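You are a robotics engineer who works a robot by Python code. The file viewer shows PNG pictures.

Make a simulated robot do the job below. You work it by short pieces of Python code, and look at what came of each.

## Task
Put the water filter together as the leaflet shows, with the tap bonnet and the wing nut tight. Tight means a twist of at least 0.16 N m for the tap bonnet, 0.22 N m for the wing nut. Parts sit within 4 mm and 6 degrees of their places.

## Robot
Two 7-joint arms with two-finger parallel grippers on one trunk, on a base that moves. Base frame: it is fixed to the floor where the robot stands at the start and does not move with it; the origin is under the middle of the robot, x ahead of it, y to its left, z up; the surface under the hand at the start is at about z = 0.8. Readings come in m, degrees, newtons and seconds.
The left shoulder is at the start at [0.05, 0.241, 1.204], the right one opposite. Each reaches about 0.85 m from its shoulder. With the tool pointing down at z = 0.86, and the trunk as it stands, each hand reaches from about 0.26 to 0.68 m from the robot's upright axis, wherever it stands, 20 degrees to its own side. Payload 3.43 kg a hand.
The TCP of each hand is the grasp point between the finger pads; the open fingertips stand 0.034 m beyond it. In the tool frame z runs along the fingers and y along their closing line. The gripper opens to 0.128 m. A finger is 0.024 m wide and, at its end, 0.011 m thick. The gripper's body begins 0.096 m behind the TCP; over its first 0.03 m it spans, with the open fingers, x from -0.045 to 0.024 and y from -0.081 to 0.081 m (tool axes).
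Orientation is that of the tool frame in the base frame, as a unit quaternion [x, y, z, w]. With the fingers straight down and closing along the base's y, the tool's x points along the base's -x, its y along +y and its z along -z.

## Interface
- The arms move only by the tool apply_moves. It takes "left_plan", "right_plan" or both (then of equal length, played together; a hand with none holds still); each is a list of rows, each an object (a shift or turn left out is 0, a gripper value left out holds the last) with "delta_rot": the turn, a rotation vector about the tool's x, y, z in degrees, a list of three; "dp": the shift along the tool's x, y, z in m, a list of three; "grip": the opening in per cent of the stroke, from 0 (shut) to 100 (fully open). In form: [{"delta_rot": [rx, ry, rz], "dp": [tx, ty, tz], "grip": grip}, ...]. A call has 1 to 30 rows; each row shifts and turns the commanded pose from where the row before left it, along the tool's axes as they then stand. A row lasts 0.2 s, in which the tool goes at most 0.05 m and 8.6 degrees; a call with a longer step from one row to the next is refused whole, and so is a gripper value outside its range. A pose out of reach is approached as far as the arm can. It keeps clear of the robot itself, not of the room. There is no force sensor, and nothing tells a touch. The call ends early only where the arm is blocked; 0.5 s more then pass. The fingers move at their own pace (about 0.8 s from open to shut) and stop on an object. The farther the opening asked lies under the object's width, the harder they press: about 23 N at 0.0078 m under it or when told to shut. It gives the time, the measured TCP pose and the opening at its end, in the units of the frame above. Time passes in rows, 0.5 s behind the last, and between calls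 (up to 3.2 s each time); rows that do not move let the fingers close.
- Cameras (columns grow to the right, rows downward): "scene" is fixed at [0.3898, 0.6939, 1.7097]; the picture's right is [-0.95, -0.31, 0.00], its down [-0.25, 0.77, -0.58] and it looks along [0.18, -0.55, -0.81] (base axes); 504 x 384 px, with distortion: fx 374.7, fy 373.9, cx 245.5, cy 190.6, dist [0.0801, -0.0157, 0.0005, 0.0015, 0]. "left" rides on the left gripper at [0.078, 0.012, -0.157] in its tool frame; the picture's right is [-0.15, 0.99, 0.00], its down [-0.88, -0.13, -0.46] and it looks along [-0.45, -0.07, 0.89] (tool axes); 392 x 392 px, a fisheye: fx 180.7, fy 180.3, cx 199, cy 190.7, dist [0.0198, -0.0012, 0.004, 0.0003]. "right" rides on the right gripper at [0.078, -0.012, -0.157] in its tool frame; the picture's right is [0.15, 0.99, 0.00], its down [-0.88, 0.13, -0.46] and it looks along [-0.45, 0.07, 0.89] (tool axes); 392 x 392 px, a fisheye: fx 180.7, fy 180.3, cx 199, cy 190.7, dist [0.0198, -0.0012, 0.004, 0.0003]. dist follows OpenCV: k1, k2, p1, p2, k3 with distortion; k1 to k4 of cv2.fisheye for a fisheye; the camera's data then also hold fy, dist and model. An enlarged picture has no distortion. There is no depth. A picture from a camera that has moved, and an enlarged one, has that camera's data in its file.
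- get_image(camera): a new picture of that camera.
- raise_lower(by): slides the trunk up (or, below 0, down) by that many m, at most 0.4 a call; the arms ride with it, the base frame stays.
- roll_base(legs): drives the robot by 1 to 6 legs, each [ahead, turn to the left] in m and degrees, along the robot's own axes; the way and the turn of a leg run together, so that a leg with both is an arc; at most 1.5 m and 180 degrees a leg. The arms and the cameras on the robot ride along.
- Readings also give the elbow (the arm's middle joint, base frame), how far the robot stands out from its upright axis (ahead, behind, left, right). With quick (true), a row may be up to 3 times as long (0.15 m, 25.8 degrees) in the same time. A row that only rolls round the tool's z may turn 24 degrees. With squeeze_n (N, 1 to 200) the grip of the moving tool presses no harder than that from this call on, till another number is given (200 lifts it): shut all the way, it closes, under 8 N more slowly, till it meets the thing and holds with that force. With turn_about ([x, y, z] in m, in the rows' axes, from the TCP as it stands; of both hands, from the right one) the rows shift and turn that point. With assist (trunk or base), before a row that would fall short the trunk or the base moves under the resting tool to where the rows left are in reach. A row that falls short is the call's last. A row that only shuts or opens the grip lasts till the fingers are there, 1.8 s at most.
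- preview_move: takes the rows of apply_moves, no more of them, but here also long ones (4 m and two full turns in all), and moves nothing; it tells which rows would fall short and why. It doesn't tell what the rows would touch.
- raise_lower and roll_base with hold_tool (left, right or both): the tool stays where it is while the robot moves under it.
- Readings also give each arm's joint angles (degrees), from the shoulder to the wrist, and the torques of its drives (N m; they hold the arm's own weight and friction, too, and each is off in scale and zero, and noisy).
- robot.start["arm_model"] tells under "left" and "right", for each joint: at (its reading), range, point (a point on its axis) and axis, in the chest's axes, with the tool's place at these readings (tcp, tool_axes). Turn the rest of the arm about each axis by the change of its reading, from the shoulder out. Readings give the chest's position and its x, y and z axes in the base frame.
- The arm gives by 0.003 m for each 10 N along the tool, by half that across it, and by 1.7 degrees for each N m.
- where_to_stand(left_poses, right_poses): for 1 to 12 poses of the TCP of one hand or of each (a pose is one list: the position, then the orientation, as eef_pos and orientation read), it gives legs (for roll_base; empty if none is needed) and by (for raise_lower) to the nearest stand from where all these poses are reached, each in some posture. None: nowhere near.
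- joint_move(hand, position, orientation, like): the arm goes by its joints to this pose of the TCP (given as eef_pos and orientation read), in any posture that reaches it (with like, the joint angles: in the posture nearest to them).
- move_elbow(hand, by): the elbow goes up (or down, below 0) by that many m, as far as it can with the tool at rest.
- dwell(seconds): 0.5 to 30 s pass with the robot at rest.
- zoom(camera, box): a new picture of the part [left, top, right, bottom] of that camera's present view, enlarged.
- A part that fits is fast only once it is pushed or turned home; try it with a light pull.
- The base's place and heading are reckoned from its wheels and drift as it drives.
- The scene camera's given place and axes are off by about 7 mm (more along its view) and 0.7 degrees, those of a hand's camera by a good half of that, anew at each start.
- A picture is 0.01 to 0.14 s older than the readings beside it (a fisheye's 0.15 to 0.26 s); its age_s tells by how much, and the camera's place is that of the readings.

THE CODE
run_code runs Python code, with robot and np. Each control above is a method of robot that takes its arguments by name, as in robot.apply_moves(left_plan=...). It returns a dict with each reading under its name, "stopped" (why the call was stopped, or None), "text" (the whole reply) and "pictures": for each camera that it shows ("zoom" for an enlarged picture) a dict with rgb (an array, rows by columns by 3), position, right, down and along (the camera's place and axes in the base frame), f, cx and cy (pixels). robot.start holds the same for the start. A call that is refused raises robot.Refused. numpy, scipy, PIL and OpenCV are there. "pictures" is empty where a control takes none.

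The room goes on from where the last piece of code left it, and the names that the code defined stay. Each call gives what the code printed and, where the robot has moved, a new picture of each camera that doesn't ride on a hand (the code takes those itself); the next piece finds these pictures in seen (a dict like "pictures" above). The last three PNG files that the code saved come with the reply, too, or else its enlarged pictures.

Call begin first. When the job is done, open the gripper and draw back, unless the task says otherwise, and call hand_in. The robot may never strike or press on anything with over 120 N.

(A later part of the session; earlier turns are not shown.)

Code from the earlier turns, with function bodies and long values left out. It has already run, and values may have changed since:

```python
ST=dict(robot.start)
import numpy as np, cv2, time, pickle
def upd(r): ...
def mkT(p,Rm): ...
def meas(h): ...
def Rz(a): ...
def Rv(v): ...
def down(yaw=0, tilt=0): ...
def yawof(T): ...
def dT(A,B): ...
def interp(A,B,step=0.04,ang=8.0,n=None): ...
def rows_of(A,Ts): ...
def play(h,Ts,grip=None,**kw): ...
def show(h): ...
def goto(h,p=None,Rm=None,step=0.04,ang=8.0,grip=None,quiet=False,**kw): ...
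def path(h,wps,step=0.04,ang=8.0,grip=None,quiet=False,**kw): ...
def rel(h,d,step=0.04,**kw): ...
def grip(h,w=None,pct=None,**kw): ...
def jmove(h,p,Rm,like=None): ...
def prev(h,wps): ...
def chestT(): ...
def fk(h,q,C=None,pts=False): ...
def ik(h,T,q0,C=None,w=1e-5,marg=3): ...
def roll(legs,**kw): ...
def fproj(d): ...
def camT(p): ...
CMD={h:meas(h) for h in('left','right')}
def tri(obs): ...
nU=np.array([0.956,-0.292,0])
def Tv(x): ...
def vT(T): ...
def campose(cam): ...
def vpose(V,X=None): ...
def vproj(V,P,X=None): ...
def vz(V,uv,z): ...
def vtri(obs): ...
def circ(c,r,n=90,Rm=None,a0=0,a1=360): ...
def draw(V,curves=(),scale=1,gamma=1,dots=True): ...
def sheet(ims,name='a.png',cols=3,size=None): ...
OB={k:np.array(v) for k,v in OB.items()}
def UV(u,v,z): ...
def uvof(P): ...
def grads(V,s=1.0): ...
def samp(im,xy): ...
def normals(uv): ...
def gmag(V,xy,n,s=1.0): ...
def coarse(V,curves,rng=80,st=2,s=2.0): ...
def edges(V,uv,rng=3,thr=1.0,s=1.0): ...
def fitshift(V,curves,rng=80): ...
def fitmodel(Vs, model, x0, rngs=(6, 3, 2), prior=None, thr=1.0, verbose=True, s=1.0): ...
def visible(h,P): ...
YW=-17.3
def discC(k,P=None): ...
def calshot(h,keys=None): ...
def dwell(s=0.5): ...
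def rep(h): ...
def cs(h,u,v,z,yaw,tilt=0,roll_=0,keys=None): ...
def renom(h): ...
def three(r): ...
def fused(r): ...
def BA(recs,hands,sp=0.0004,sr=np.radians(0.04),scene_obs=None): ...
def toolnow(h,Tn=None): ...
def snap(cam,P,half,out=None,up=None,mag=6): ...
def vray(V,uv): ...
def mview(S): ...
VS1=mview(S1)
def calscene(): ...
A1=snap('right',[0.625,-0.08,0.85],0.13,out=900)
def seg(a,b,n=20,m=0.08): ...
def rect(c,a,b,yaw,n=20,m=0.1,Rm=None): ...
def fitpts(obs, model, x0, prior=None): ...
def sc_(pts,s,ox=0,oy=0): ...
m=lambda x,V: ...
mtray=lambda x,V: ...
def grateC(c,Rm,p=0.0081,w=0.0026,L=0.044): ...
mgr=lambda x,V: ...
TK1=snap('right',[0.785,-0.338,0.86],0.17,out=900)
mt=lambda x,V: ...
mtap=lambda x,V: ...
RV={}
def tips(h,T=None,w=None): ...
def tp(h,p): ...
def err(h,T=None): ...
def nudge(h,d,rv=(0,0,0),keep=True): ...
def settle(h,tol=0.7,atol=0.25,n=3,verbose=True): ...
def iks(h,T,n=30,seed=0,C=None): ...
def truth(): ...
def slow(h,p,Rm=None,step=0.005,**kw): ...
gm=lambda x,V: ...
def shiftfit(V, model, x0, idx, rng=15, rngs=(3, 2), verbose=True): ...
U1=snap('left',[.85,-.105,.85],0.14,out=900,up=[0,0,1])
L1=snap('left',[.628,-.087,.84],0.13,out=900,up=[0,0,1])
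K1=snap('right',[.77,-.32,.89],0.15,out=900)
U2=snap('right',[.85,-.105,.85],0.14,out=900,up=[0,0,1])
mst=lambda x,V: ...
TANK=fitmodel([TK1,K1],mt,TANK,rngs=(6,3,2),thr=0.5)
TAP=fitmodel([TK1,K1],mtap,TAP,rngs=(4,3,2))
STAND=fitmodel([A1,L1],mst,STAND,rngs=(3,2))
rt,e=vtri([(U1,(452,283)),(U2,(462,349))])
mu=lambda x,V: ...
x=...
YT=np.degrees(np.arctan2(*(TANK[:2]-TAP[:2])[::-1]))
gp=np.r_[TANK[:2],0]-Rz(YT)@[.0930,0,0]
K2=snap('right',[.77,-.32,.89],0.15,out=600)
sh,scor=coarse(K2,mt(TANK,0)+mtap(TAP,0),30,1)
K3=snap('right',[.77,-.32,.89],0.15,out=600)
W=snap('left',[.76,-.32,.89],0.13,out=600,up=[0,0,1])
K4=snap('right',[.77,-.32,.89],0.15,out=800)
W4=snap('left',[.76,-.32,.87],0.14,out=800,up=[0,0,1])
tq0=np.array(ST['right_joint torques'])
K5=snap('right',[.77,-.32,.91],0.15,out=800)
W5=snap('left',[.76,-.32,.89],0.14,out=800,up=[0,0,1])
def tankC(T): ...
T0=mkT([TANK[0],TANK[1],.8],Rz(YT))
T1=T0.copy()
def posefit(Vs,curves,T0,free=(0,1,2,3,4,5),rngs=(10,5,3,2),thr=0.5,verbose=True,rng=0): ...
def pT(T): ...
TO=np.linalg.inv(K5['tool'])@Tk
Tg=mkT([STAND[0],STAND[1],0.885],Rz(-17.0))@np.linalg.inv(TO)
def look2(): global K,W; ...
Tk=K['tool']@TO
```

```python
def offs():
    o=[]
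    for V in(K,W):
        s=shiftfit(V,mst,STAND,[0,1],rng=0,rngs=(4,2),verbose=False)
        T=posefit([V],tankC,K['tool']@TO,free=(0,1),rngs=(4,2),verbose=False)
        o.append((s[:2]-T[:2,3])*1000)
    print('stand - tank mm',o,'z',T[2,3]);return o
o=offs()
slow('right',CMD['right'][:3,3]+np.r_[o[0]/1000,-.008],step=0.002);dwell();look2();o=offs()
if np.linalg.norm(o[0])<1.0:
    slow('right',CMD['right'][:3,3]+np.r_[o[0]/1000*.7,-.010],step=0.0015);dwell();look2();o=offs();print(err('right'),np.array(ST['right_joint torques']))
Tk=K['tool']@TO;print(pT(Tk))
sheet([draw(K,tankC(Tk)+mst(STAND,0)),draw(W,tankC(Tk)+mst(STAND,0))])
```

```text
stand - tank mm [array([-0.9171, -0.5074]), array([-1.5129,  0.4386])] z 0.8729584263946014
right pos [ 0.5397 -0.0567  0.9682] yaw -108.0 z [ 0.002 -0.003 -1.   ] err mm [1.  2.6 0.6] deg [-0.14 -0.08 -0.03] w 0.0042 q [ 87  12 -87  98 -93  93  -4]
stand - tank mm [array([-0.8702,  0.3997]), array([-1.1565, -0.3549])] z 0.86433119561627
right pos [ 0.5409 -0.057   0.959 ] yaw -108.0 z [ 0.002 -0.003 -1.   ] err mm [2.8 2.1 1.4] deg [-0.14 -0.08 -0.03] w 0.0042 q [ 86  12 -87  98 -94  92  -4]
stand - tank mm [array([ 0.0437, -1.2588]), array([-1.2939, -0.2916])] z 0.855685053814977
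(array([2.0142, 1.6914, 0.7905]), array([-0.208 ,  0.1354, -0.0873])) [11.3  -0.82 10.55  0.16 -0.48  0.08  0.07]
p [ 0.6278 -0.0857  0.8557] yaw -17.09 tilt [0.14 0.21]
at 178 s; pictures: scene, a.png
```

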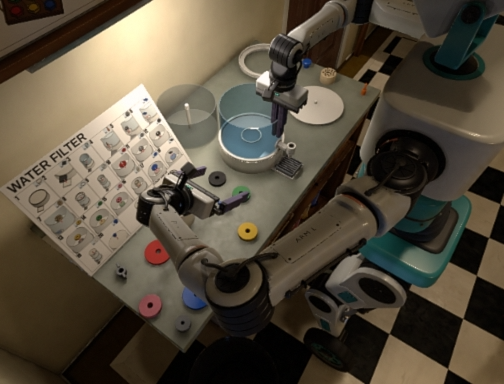

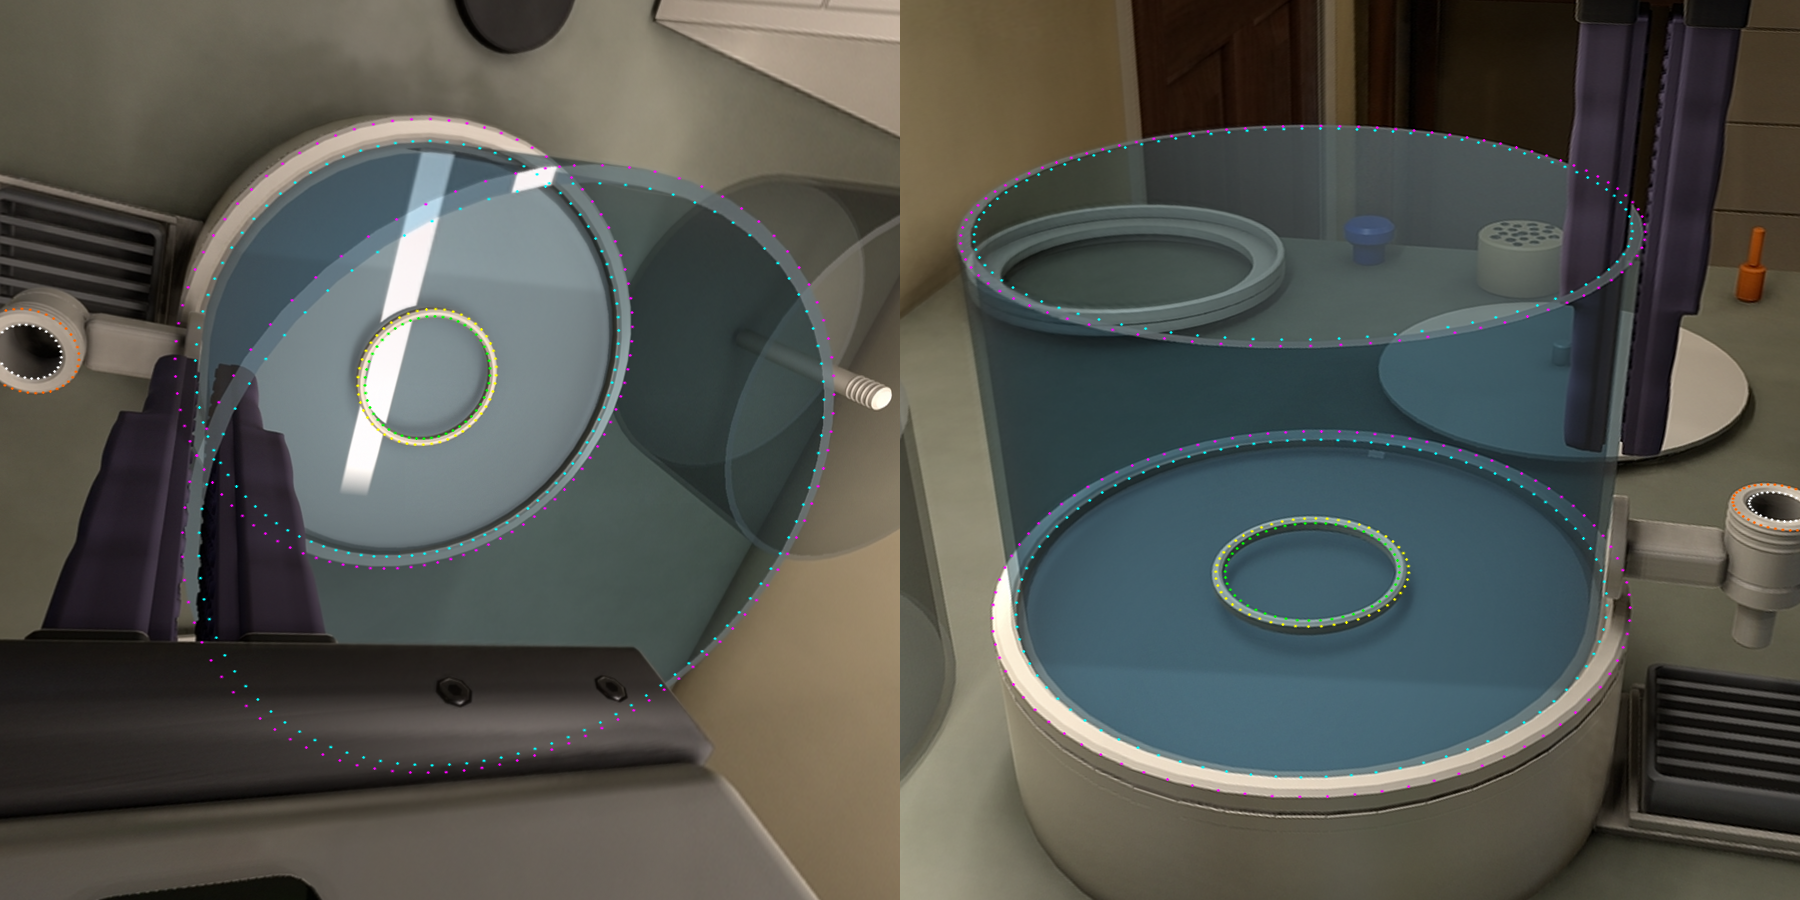

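```python
def jac(h,q=None):
    q=np.array(ST[h+'_joint angles'] if q is None else q,float);A=fk(h,q);J=np.zeros((6,7))
    for i in range(7):
        q2=q.copy();q2[i]+=0.01;d,a=dT(A,fk(h,q2));J[:3,i]=d/1000/np.radians(.01);J[3:,i]=a/0.01
    return J
def tq(h): return np.array(ST[h+'_joint torques'])
def force(h,t0):
    # force of the world on the tool (point force at TCP)
    J=jac(h);return -np.linalg.lstsq(J[:3,:4].T,(tq(h)-t0)[:4],rcond=None)[0]
t0=tq('right')
for i in range(4):
    slow('right',CMD['right'][:3,3]+[0,0,-.0015],step=0.001,quiet=True);dwell();print(err('right'),tq('right'),force('right',t0))
    if tq('right')[4]>-0.1: break
```

```text
(array([1.5324, 1.5554, 1.6708]), array([-0.2195, -0.1907, -0.1118])) [ 9.73 -0.42  9.    0.8  -0.15  0.02  0.07] [3.7413 1.9551 2.2989]
(array([1.4222, 1.6548, 2.9941]), array([ 0.071 , -0.1093,  0.0159])) [ 9.3  -0.12  7.02  0.56 -0.27  0.36  0.07] [3.9211 3.4957 5.4187]
(array([0.983 , 1.1494, 5.4256]), array([ 0.0158, -0.1036,  0.0075])) [ 7.98 -0.56  6.32  0.05 -0.47 -0.4   0.1 ] [ 1.1092  1.2408 10.3742]
(array([1.0779, 1.3322, 6.7349]), array([-0.1063, -0.2553, -0.0963])) [ 7.72 -0.74  5.37  0.   -0.23 -0.16  0.1 ] [ 1.0726  1.267  12.1312]
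at 182 s; pictures: scene
```

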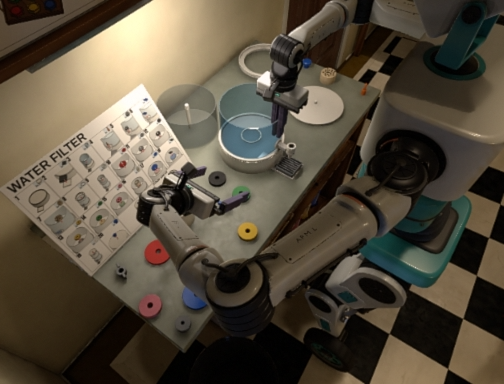

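```python
slow('right',CMD['right'][:3,3]+[0.001,0.001,.004],step=0.002);grip('right',w=0.03)
rel('right',[0,0,.09],step=0.012);dwell()
look2()
TKP=posefit([K,W],tankC,mkT([STAND[0],STAND[1],.8555],Rz(-17)),rngs=(5,3,2));print(pT(TKP))
s=fitmodel([K,W],mst,STAND,rngs=(3,2))
sheet([draw(K,tankC(TKP)+mst(STAND,0)),draw(W,tankC(TKP)+mst(STAND,0))])
```

```text
right pos [ 0.5407 -0.057   0.9586] yaw -108.0 z [ 0.004 -0.002 -1.   ] err mm [1.6 1.1 3. ] deg [-0.07 -0.17 -0.03] w 0.0042 q [ 86  12 -87  98 -94  92  -4]
right width 0.0301
right pos [ 0.5402 -0.0564  1.0471] yaw -108.0 z [ 0.004 -0.002 -1.   ] err mm [1.1 1.7 1.5] deg [-0.07 -0.17 -0.03] w 0.0301 q [ 94  11 -80  96 -85 100  -4]
  fit [ 0.8634  0.6774  0.5603 -0.1556 -0.0284 -0.1421] res [['0.49/86', '0.46/85', '0.26/50', '0.26/49', '0.85/39', '0.54/30'], ['0.19/90', '0.32/90', '0.72/49', '0.41/50', '0.86/26', '0.35/24']]
p [ 0.6284 -0.086   0.8561] yaw -17.14 tilt [-0.03  0.16]
  fit [ 0.6268 -0.0858  0.8641  0.1027  0.0954] res [['0.26/78', '0.35/81'], ['0.40/82', '0.32/88']]
at 187 s; pictures: scene, a.png
```

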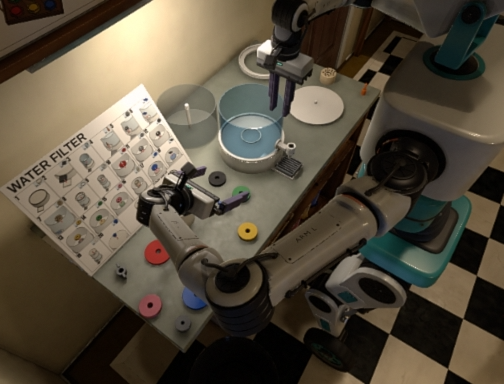

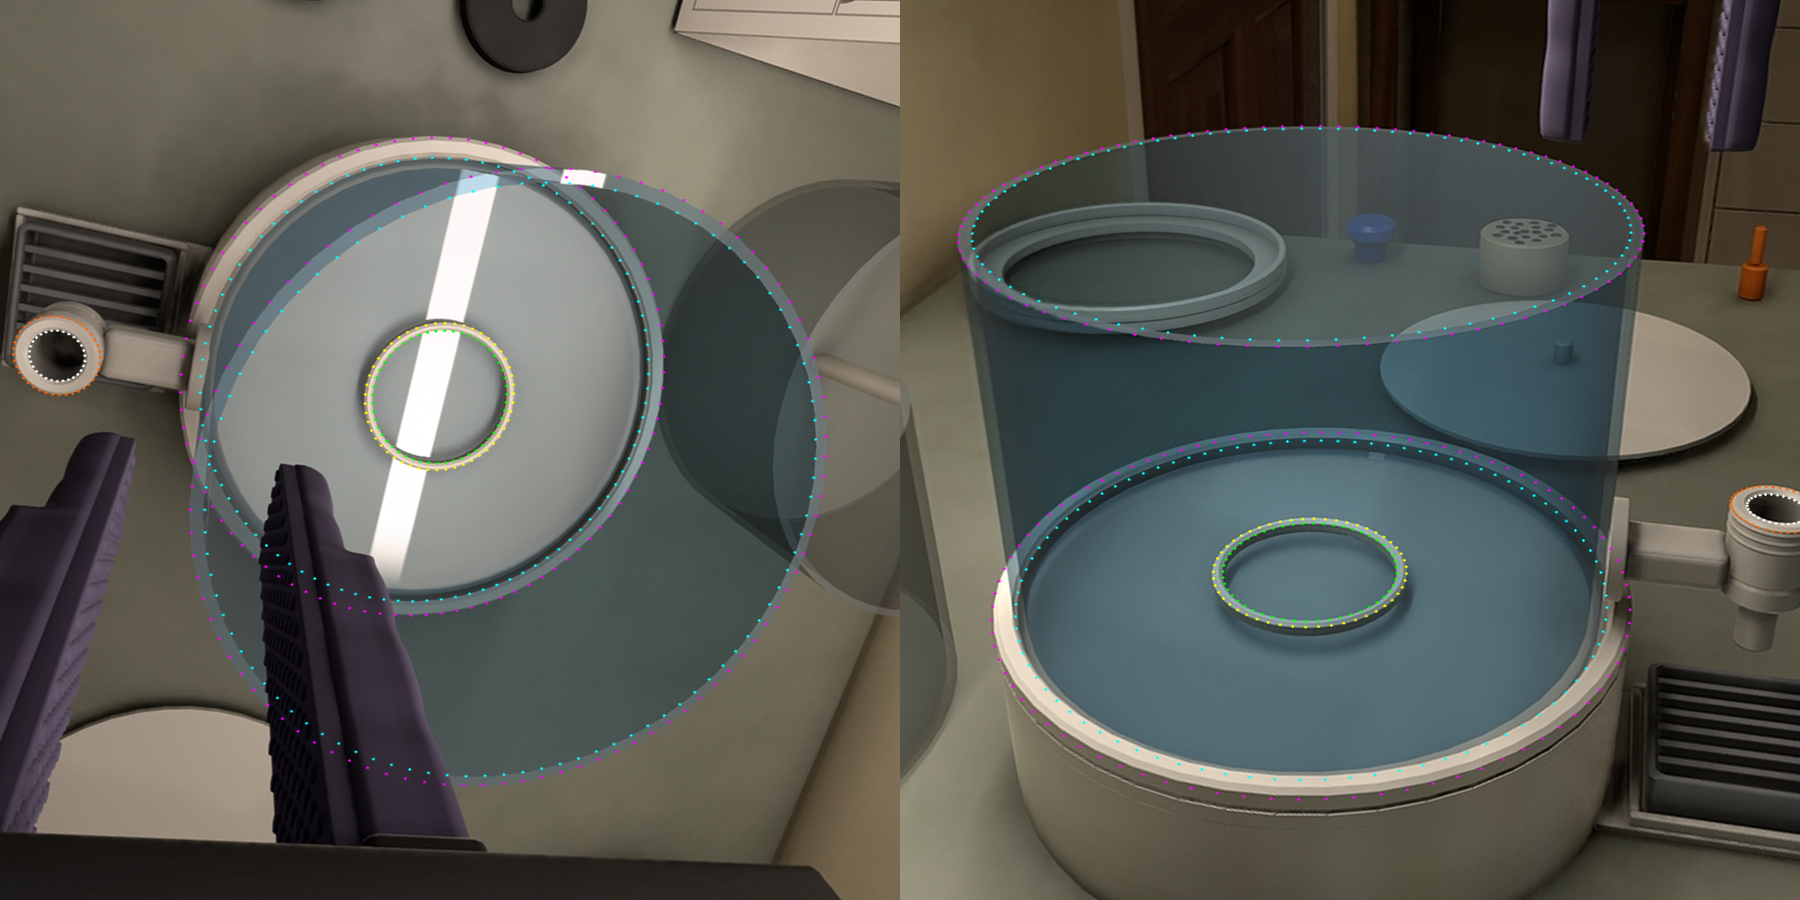

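```python
def cylC(V,T,r,z0,z1,top=True,bot=True,sides=True,n=40,ns=12):
    Rm,o=T[:3,:3],T[:3,3];cam=Rm.T@(vpose(V)[1]-o);a=np.arctan2(cam[1],cam[0]);d=np.hypot(cam[0],cam[1])
    b=np.arccos(min(1,r/d));out=[]
    f=lambda p:np.asarray(p)@Rm.T+o
    if top: out.append(f(circ([0,0,z1],r,n)))
    if sides:
        for s in(-1,1):
            x,y=r*np.cos(a+s*b),r*np.sin(a+s*b);out.append(f(seg([x,y,z0],[x,y,z1],ns,0.1)))
    if bot: out.append(f(circ([0,0,z0],r,n//2,None,np.degrees(a-b*.9),np.degrees(a+b*.9))))
    return out
def Tp(p,yaw=0): return mkT(p,Rz(yaw))
goto('right',UV(.48,-.15,1.05),down(YW-60),step=0.03,grip=30)
goto('right',[.335,-.465,.96],down(YW-10),step=0.03);slow('right',[.335,-.465,.93],down(YW));dwell()
RV['stem'].append(snap('right',[.335,-.462,.82],.04,out=500,up=[0,0,1]));RV['stem'].append(snap('left',[.335,-.462,.82],.04,out=500,up=[0,0,1]))
RV['stone'].append(snap('right',OB['stone'],.05,out=500,up=[0,0,1]))
sheet(RV['stem']+RV['stone'])
```

```text
right pos [ 0.4165 -0.2834  1.0501] yaw -77.4 z [ 0.004  0.002 -1.   ] err mm [1.4 0.2 0.1] deg [ 0.11 -0.23 -0.11] w 0.0380 q [ 92  61 -76 127 -79 102 -53]
right pos [ 0.3344 -0.4634  0.9594] yaw -27.2 z [-0.004  0.001 -1.   ] err mm [-0.6  1.6 -0.6] deg [0.05 0.22 0.12] w 0.0380 q [  77   94  -79  121  -90   88 -144]
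right pos [ 0.3353 -0.4636  0.9294] yaw -17.2 z [ 0.     0.002 -1.   ] err mm [ 0.3  1.4 -0.6] deg [ 0.11 -0.02  0.05] w 0.0380 q [  74   94  -82  120  -93   82 -154]
at 193 s; pictures: scene, a.png
```

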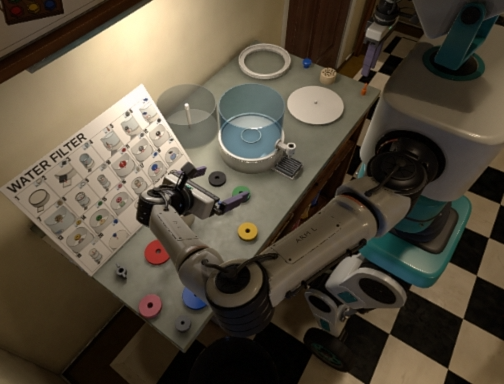

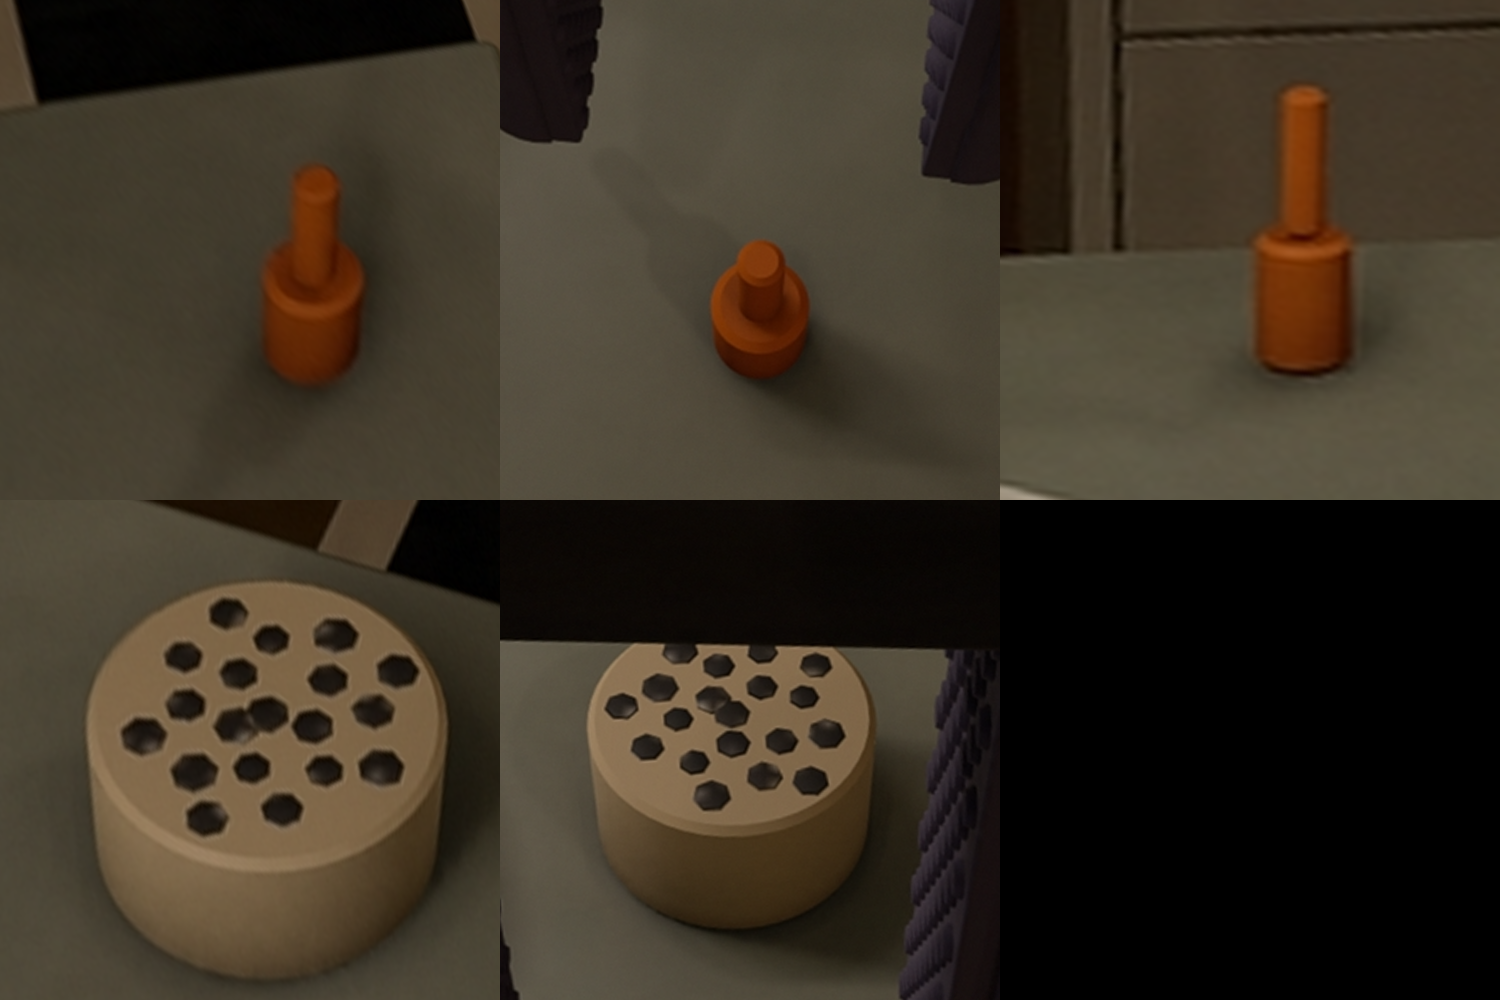

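```python
Va,Vb,Vc=RV['stem']
top,e=vtri([(Va,(317,181)),(Vb,(261,260)),(Vc,(305,91))]);print(top,e)
print('shoulder',vtri([(Va,(314,277)),(Vb,(260,307)),(Vc,(303,240))]))
def stemC(V,T,d):
    return cylC(V,T,d[0],0.001,d[1],top=False)+[circ([0,0,d[1]],d[0],30)@T[:3,:3].T+T[:3,3]]+cylC(V,T,d[2],d[1]+.002,d[3],bot=False,n=24)
ms=lambda x,V:stemC(V,Tp(x[:3]),x[3:])
x=np.r_[top[:2],.8,.0077,.0205,.0035,top[2]-.8-.0008]
x=fitmodel([Va,Vb,Vc],ms,x,rngs=(8,5,3,2),prior=lambda x:[(x[2]-.8)*2000])
STEM=x
sheet([draw(V,ms(x,V),gamma=.6) for V in(Va,Vb,Vc)])
```

```text
[ 0.3257 -0.4617  0.8467] [1.22 0.79 0.46]
shoulder (array([ 0.3256, -0.4618,  0.8214]), array([1.21, 0.52, 0.78]))
  fit [ 0.3262 -0.4623  0.8002  0.0077  0.0208  0.0034  0.0452] res [['-', '1.25/7', '1.07/11', '1.36/12', '0.95/8', '1.02/2', '0.72/5'], ['0.43/12', '0.40/12', '0.71/20', '0.53/26', '0.58/24', '1.36/11', '0.12/11'], ['1.00/12', '0.53/9', '0.63/17', '0.46/27', '0.63/19', '0.50/12', '0.26/12']]
at 193 s; pictures: a.png
```

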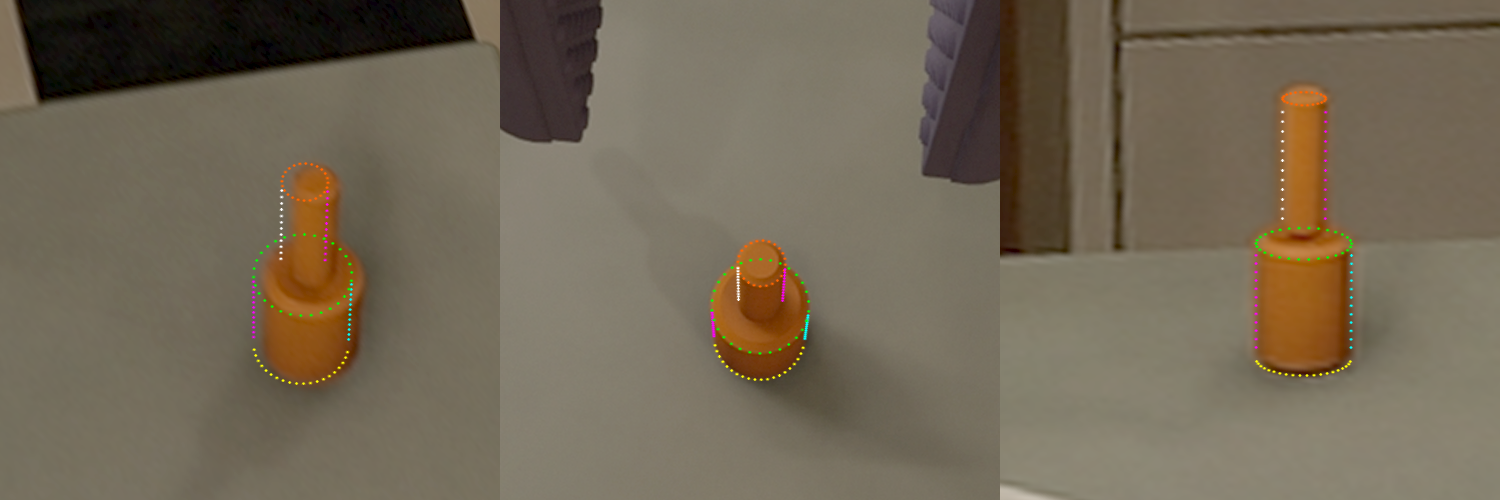

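```python
def locate(h,curves,T,half,out=600,rng=25,zc=0.01,free=(0,1),rngs=(4,2),V=None):
    # curves(V,T); returns fitted pose, view, score
    if V is None: V=snap(h,T[:3,3]+[0,0,zc],half,out=out,up=[0,0,1])
    T=T.copy();scor=0
    if rng:
        sh,scor=coarse(V,curves(V,T),rng,1);P=T[:3,3]+[0,0,zc];T[:3,3]+=vz(V,vproj(V,P)+sh,P[2])-P
    free=list(free)
    def mk(y):
        x=np.zeros(6);x[free]=y;return mkT(T[:3,3]+x[:3]/1000,Rv(x[3:])@T[:3,:3])
    y=fitmodel([V],lambda y,V:curves(V,mk(y)),np.zeros(len(free)),rngs=rngs,thr=0.5,verbose=False)
    return mk(y),V,scor
def posefit2(Vs,curves,T0,free=(0,1,2,3,4),rngs=(6,3,2),thr=0.5,verbose=True):
    free=list(free)
    def mk(y):
        x=np.zeros(6);x[free]=y;return mkT(T0[:3,3]+x[:3]/1000,Rv(x[3:])@T0[:3,:3])
    return mk(fitmodel(Vs,lambda y,V:curves(V,mk(y)),np.zeros(len(free)),rngs=rngs,thr=thr,verbose=verbose))
def approach(h,curves,T,zs,half,zc=0.01,off=(0,0,0),minscore=1.0):
    # go down through TCP heights zs, re-centring on the part at each
    ims=[];corr=np.zeros(3)
    for z in zs:
        slow(h,np.r_[T[:2,3],z]+corr+off,quiet=True,step=0.005);dwell()
        T2,V,scor=locate(h,curves,T,half,zc=zc);d=T2[:3,3]+off-V['tool'][:3,3]
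        print('  z %.4f part'%V['tool'][2,3],T2[:3,3],'part-tool mm',(d[:2]*1000).round(1),'score %.1f'%scor)
        ims.append(draw(V,curves(V,T2),gamma=.6))
        if scor<minscore or np.linalg.norm(d[:2])>0.006:
            sheet(ims);raise RuntimeError('part not where expected')
        corr[:2]+=0.7*d[:2]
    return T2,V,ims,d
cst=lambda V,T:stemC(V,T,STEM[3:])
Ts,V,ims,d=approach('right',cst,Tp([STEM[0],STEM[1],.8]),[.905,.888,.863],0.035,zc=.02)
sheet(ims)
```

```text
z 0.9048 part [ 0.3254 -0.4619  0.8   ] part-tool mm [-2.9 -0.2] score 2.1
  z 0.8884 part [ 0.3259 -0.4628  0.8   ] part-tool mm [ 0.4 -0.1] score 2.3
  z 0.8632 part [ 0.3257 -0.463   0.8   ] part-tool mm [-0.5 -0.8] score 2.4
at 199 s; pictures: scene, a.png
```

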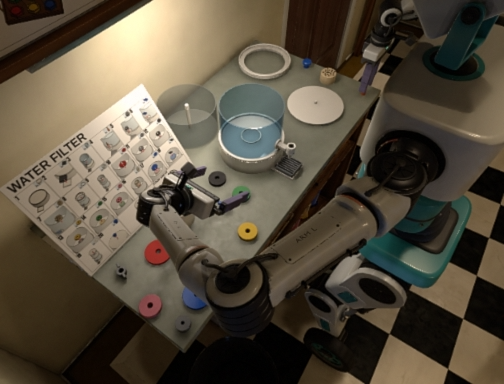

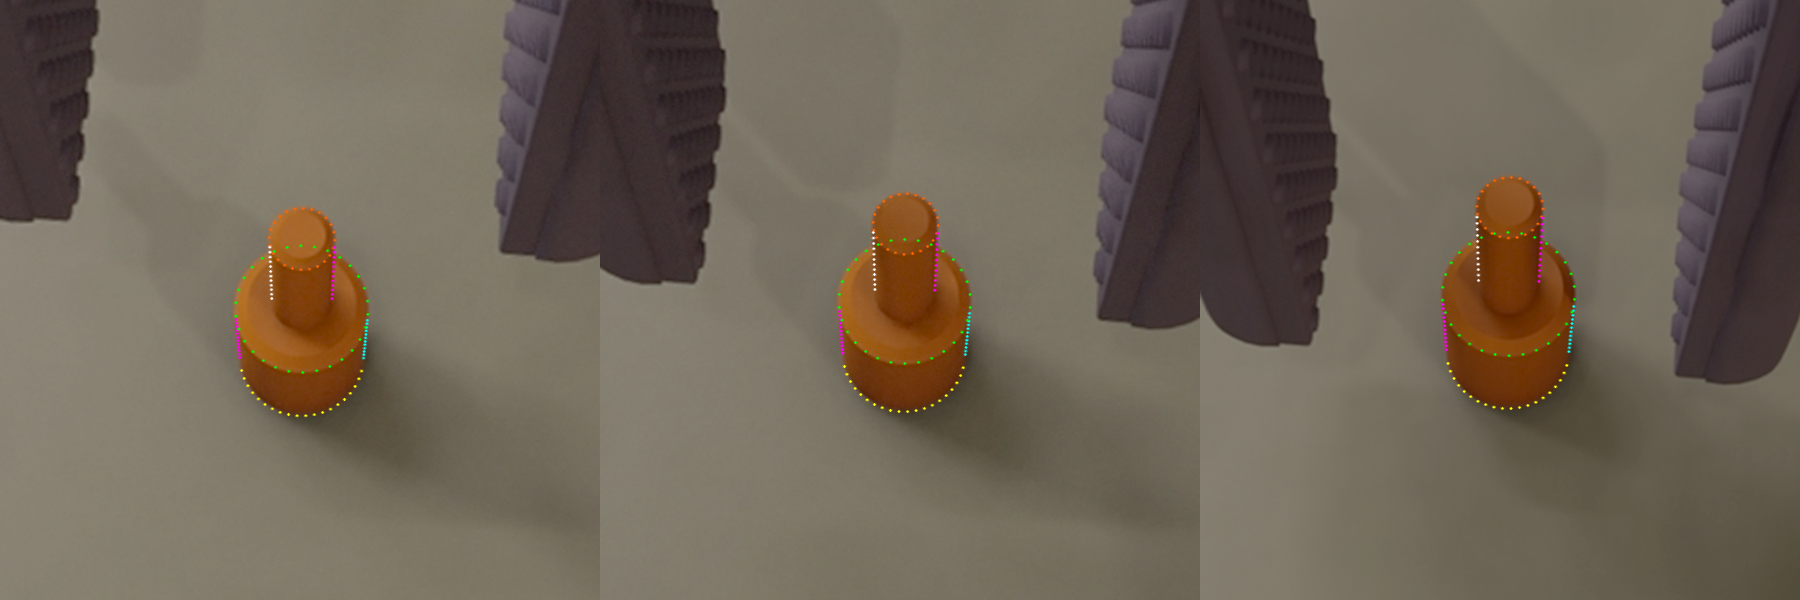

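```python
grip('right',w=0.013);grip('right',pct=0);dwell()
T2,V,scor=locate('right',cst,Ts,0.035,zc=.02,rng=12);TO=np.linalg.inv(V['tool'])@T2;print(TO[:3,3],scor);ims=[draw(V,cst(V,T2),gamma=.6)]
rel('right',[0,0,.05],step=0.008)
print(prev('left',[(UV(.47,.28,.905),down(YW+90,-70))]))
goto('left',UV(.47,.28,.905),down(YW+90,-70),step=0.015,ang=3)
TAPP=TKP[:3,:3]@[-.1415,0,.0503]+TKP[:3,3];print(TAPP)
path('right',[(UV(.45,-.30,1.0),None),(UV(.46,0,1.0),None)],step=0.03)
goto('right',TAPP+[0,0,.085],step=0.015);slow('right',TAPP+[0,0,.073],step=0.003);dwell()
V=snap('right',TAPP+[0,0,.015],.035,out=600,up=[0,0,1]);W=snap('left',TAPP+[0,0,.015],.035,out=600,up=[0,0,1])
ctap=lambda V,T:[circ(T[:3,3],.0131,40),circ(T[:3,3],.0084,30)]
for X_ in(V,W): ims.append(draw(X_,cst(X_,V['tool']@TO)+ctap(X_,Tp(TAPP)),gamma=.7))
sheet(ims)
```

```text
right width 0.0133
right width 0.0057
[0.0003 0.0004 0.0632] 1.038207896867831
right pos [ 0.3262 -0.4603  0.9132] yaw -17.2 z [ 0.     0.002 -1.   ] err mm [1.8 2.3 0.2] deg [ 0.11 -0.02  0.05] w 0.0057 q [  70   95  -82  121  -95   79 -153]
every row is in reach
left pos [0.5313 0.1315 0.9035] yaw 72.9 z [-0.277 -0.898 -0.341] err mm [ 0.2  1.1 -1.5] deg [0.01 0.15 0.21] w 0.1282 q [  68   77 -109  106  -15   49 -121]
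[ 0.4932 -0.0442  0.9062]
right pos [ 0.4416 -0.1329  1.0003] yaw -17.2 z [ 0.  0. -1.] err mm [1.8 1.4 0.3] deg [-0.    0.    0.05] w 0.0057 q [ 87  32 -81 125 -87  98 -87]
right pos [ 0.4947 -0.0427  0.9903] yaw -17.2 z [ 0.  0. -1.] err mm [ 1.5  1.5 -0.9] deg [-0.    0.    0.05] w 0.0057 q [ 88  12 -84 107 -90  95 -85]
right pos [ 0.4944 -0.0428  0.9775] yaw -17.2 z [ 0.  0. -1.] err mm [ 1.2  1.4 -1.7] deg [-0.    0.    0.05] w 0.0057 q [ 87  12 -86 107 -92  94 -85]
at 212 s; pictures: scene, a.png
```

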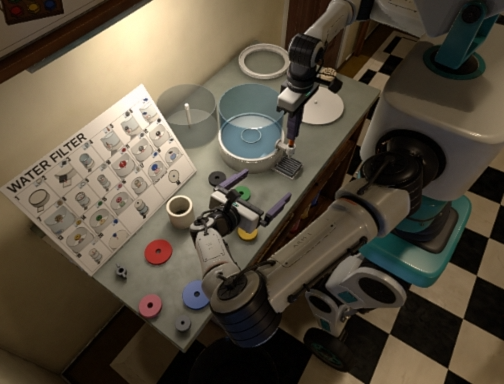

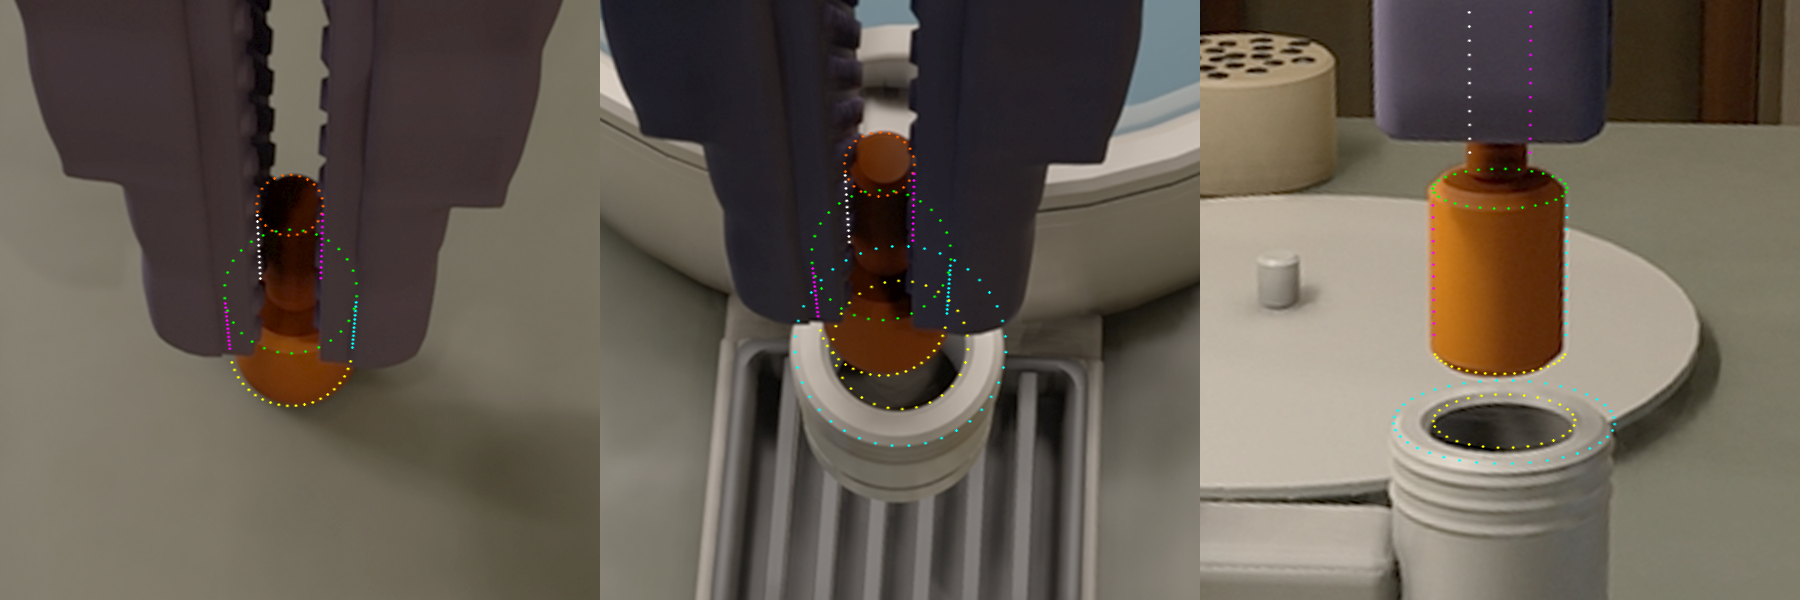

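```python
def lat(V,P):
    d=P-vpose(V)[1];n=np.array([d[1],-d[0]]);return n/np.linalg.norm(n)
def cross(h,cheld,TO,ctgt,Ttgt,P,half,zh=0.01,obs=None,rng=14,out=600,gamma=.7):
    obs=obs or ('left' if h=='right' else 'right')
    V=snap(h,P,half,out=out,up=[0,0,1]);W=snap(obs,P,half,out=out,up=[0,0,1])
    Th=V['tool']@TO;A=[];b=[];ims=[]
    for X_ in(V,W):
        a,_,s1=locate(None,cheld,Th,0,V=X_,zc=zh,rng=rng if X_ is W else 0,rngs=(3,2));t,_,s2=locate(None,ctgt,Ttgt,0,V=X_,zc=0,rng=rng,rngs=(3,2))
        n=lat(X_,t[:3,3]);A.append(n);b.append(n@(t[:2,3]-a[:2,3]))
        if X_ is V: full=(t[:2,3]-a[:2,3])
        ims.append(draw(X_,cheld(X_,a)+ctgt(X_,t),gamma=gamma))
    d=np.linalg.solve(np.array(A),np.array(b))
    print('  target-held mm',(d*1000).round(2),'own view',(full*1000).round(2),'held z %.4f'%Th[2,3],'err',*[e.round(1) for e in dT(CMD[h],V['tool'])])
    return d,ims
def mv(h,d,dz=0,step=0.0015): slow(h,CMD[h][:3,3]+np.r_[d[:2],dz],step=step,quiet=True);dwell()
TAPP[2]-=0.0004
for i in range(4):
    d,ims=cross('right',cst,TO,ctap,Tp(TAPP),TAPP+[0,0,.012],.03,zh=.012)
    if np.linalg.norm(d)<0.0004 and i>0: break
    mv('right',d*0.85,-0.005 if i==0 else 0)
sheet(ims)
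```

```text
target-held mm [-0.86 -1.53] own view [-0.97 -1.51] held z 0.9149 err [ 1.1  1.5 -1.1] [ 0.1 -0.1  0. ]
  target-held mm [-0.34 -0.06] own view [-0.31 -0.06] held z 0.9102 err [ 1.1  2.  -0.7] [ 0.1 -0.1 -0. ]
at 214 s; pictures: scene, a.png
```

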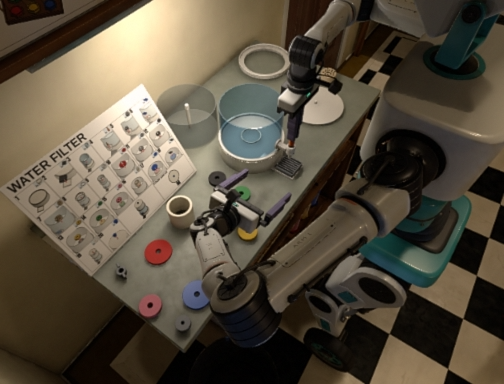

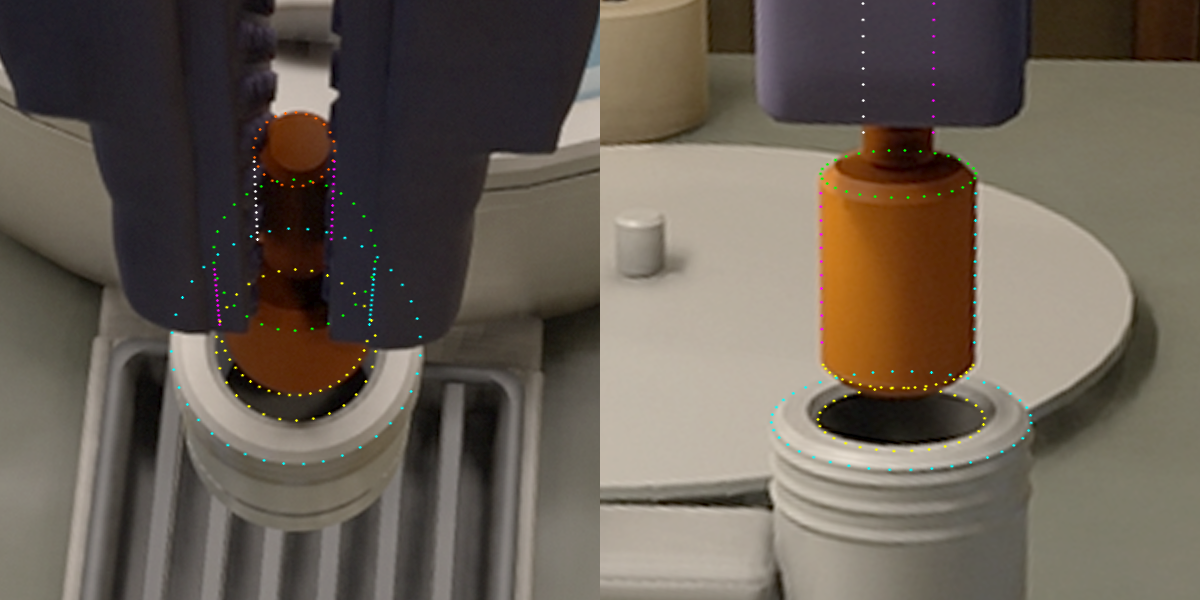

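```python
def descend(h,dz,dstep=0.004,d=(0,0),fmax=7,emax=2.5,step=0.0015,verbose=True):
    t0=tq(h);e0=err(h)[0][2];done=0;first=True
    while done<dz-1e-6:
        s=min(dstep,dz-done);mv(h,np.array(d) if first else np.zeros(2),-s,step=step);done+=s;first=False
        T=toolnow(h);e,a=dT(CMD[h],T);F=force(h,t0)
        if verbose: print('  down %.1f z %.4f err'%(done*1000,T[2,3]),e.round(1),a.round(1),'F',F.round(1))
        if F[2]>fmax and e[2]-e0>emax: return False
    return True
def pair(P,half,out=600,gamma=.7,cams=('right','left')):
    global V,W
    V=snap(cams[0],P,half,out=out,up=[0,0,1]);W=snap(cams[1],P,half,out=out,up=[0,0,1]);return [draw(V,gamma=gamma),draw(W,gamma=gamma)]
ok=descend('right',0.024,d=d*0.7);print(ok)
sheet(pair(TAPP+[0,0,.008],.03))
```

```text
down 4.0 z 0.9707 err [1.4 2.1 0.6] [ 0.  -0.1  0.1] F [-0.1  1.7 -0. ]
  down 8.0 z 0.9666 err [2.2 2.4 0.4] [ 0.1  0.  -0. ] F [ 1.9  2.  -2. ]
  down 12.0 z 0.9626 err [1.2 1.9 0.4] [ 0.1  0.  -0. ] F [-0.6  0.3  0.3]
  down 16.0 z 0.9595 err [1.6 2.4 1.3] [ 0.1 -0.1 -0.1] F [-0.2  1.1 -0.5]
  down 20.0 z 0.9548 err [1.3 0.8 0.6] [ 0.  -0.1 -0. ] F [ 0.  -1.   0.2]
  down 24.0 z 0.9512 err [1.5 1.8 1. ] [ 0.  -0.1  0. ] F [ 2.3  1.5 -2.3]
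True
at 222 s; pictures: scene, a.png
```

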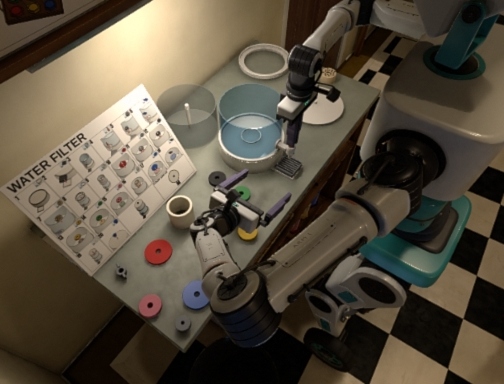

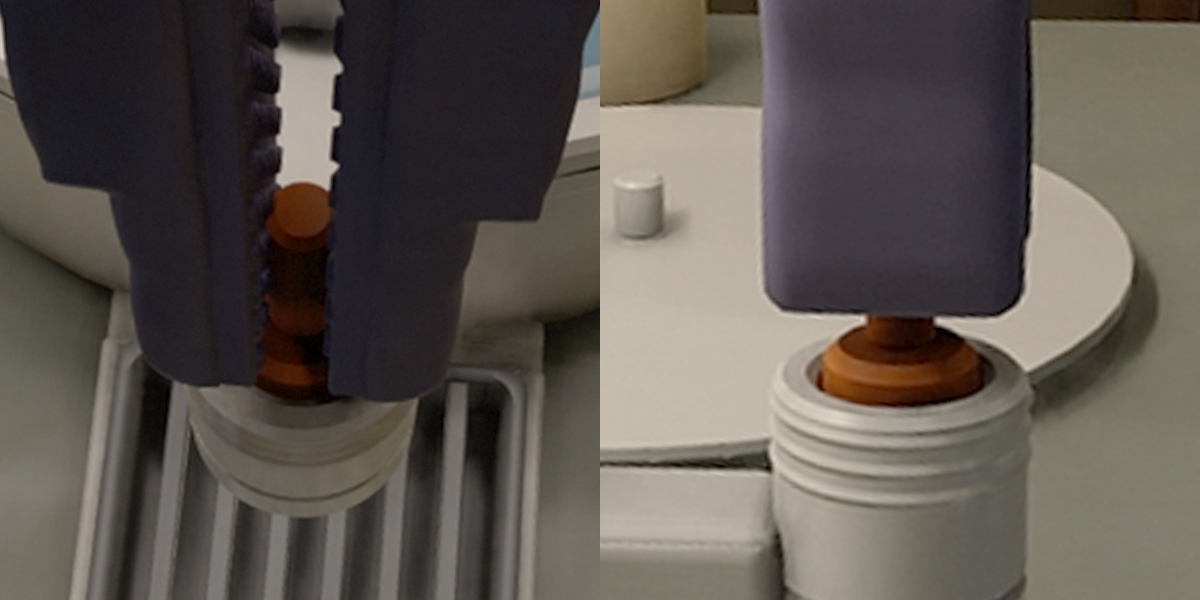

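```python
ok=descend('right',0.009,dstep=0.0015,fmax=5,emax=2);print(ok)
sheet(pair(TAPP+[0,0,.008],.03))
```

```text
down 1.5 z 0.9495 err [1.3 0.9 0.8] [-0.  -0.1 -0. ] F [-0.6 -0.4  1.2]
  down 3.0 z 0.9487 err [2.  1.4 1.5] [ 0.1 -0.1  0. ] F [-1.8 -0.5  1.9]
  down 4.5 z 0.9479 err [2.2 1.1 2.2] [-0.  -0.1 -0. ] F [-1.9 -0.4  3.7]
  down 6.0 z 0.9476 err [1.6 0.5 3.4] [ 0.2 -0.2 -0. ] F [-1.5  0.5  8.3]
False
at 226 s; pictures: scene, a.png
```

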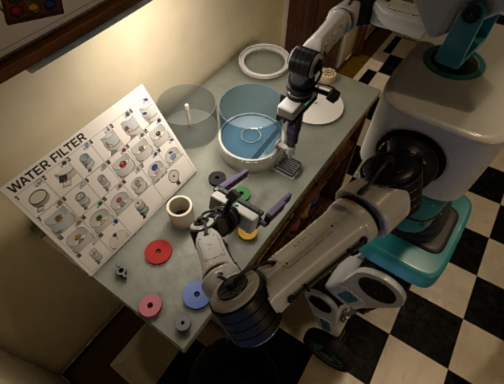

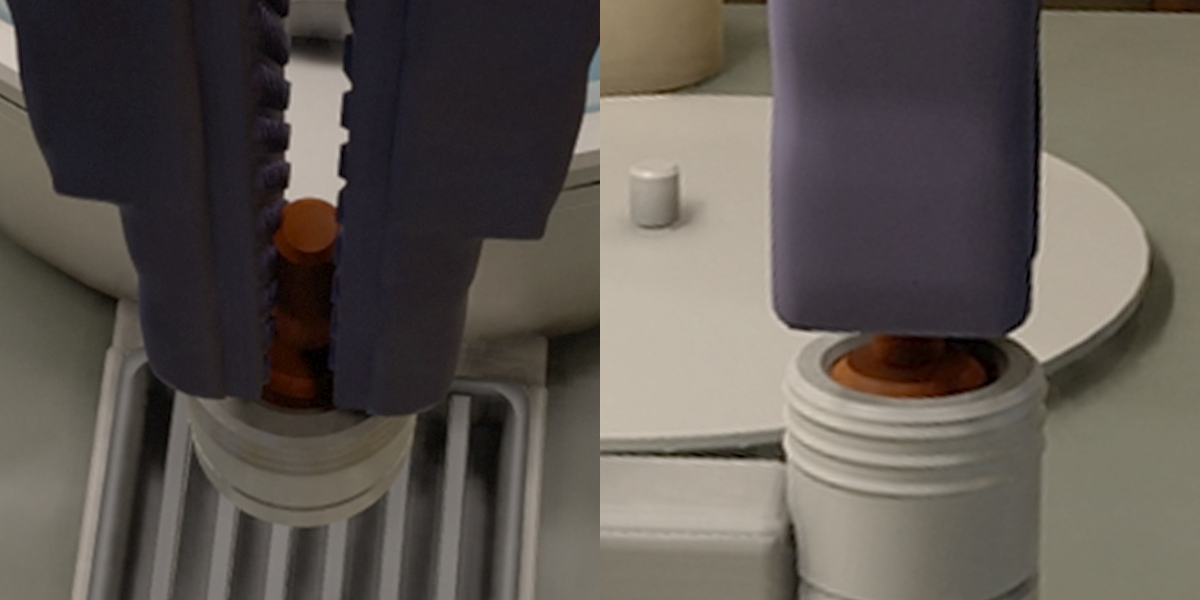

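```python
mv('right',[0,0],0.0025);grip('right',w=0.025);rel('right',[0,0,.05],step=0.008);dwell()
ims=pair(TAPP+[0,0,.008],.035)
Tt=posefit2([V,W],lambda V,T:ctap(V,T)[:1]+cylC(V,T,.0034,.002,.0235,bot=False),Tp(TAPP),free=(0,1,2));print(pT(Tt))
sheet([draw(X_,ctap(X_,Tt)[:1]+cylC(X_,Tt,.0034,.002,.0235,bot=False),gamma=.7) for X_ in(V,W)])
```

```text
right width 0.0246
right pos [ 0.4925 -0.0449  0.9969] yaw -17.2 z [ 0.  0. -1.] err mm [0.3 0.6 0.2] deg [-0.    0.    0.05] w 0.0246 q [ 89  13 -84 108 -90  96 -85]
  fit [ 0.0154 -0.424   0.2096] res [['0.85/32', '0.93/38', '0.18/11', '0.50/12'], ['1.38/34', '0.39/29', '0.84/12', '0.28/12']]
p [ 0.4932 -0.0446  0.906 ] yaw -0.00 tilt [0. 0.]
at 230 s; pictures: scene, a.png
```

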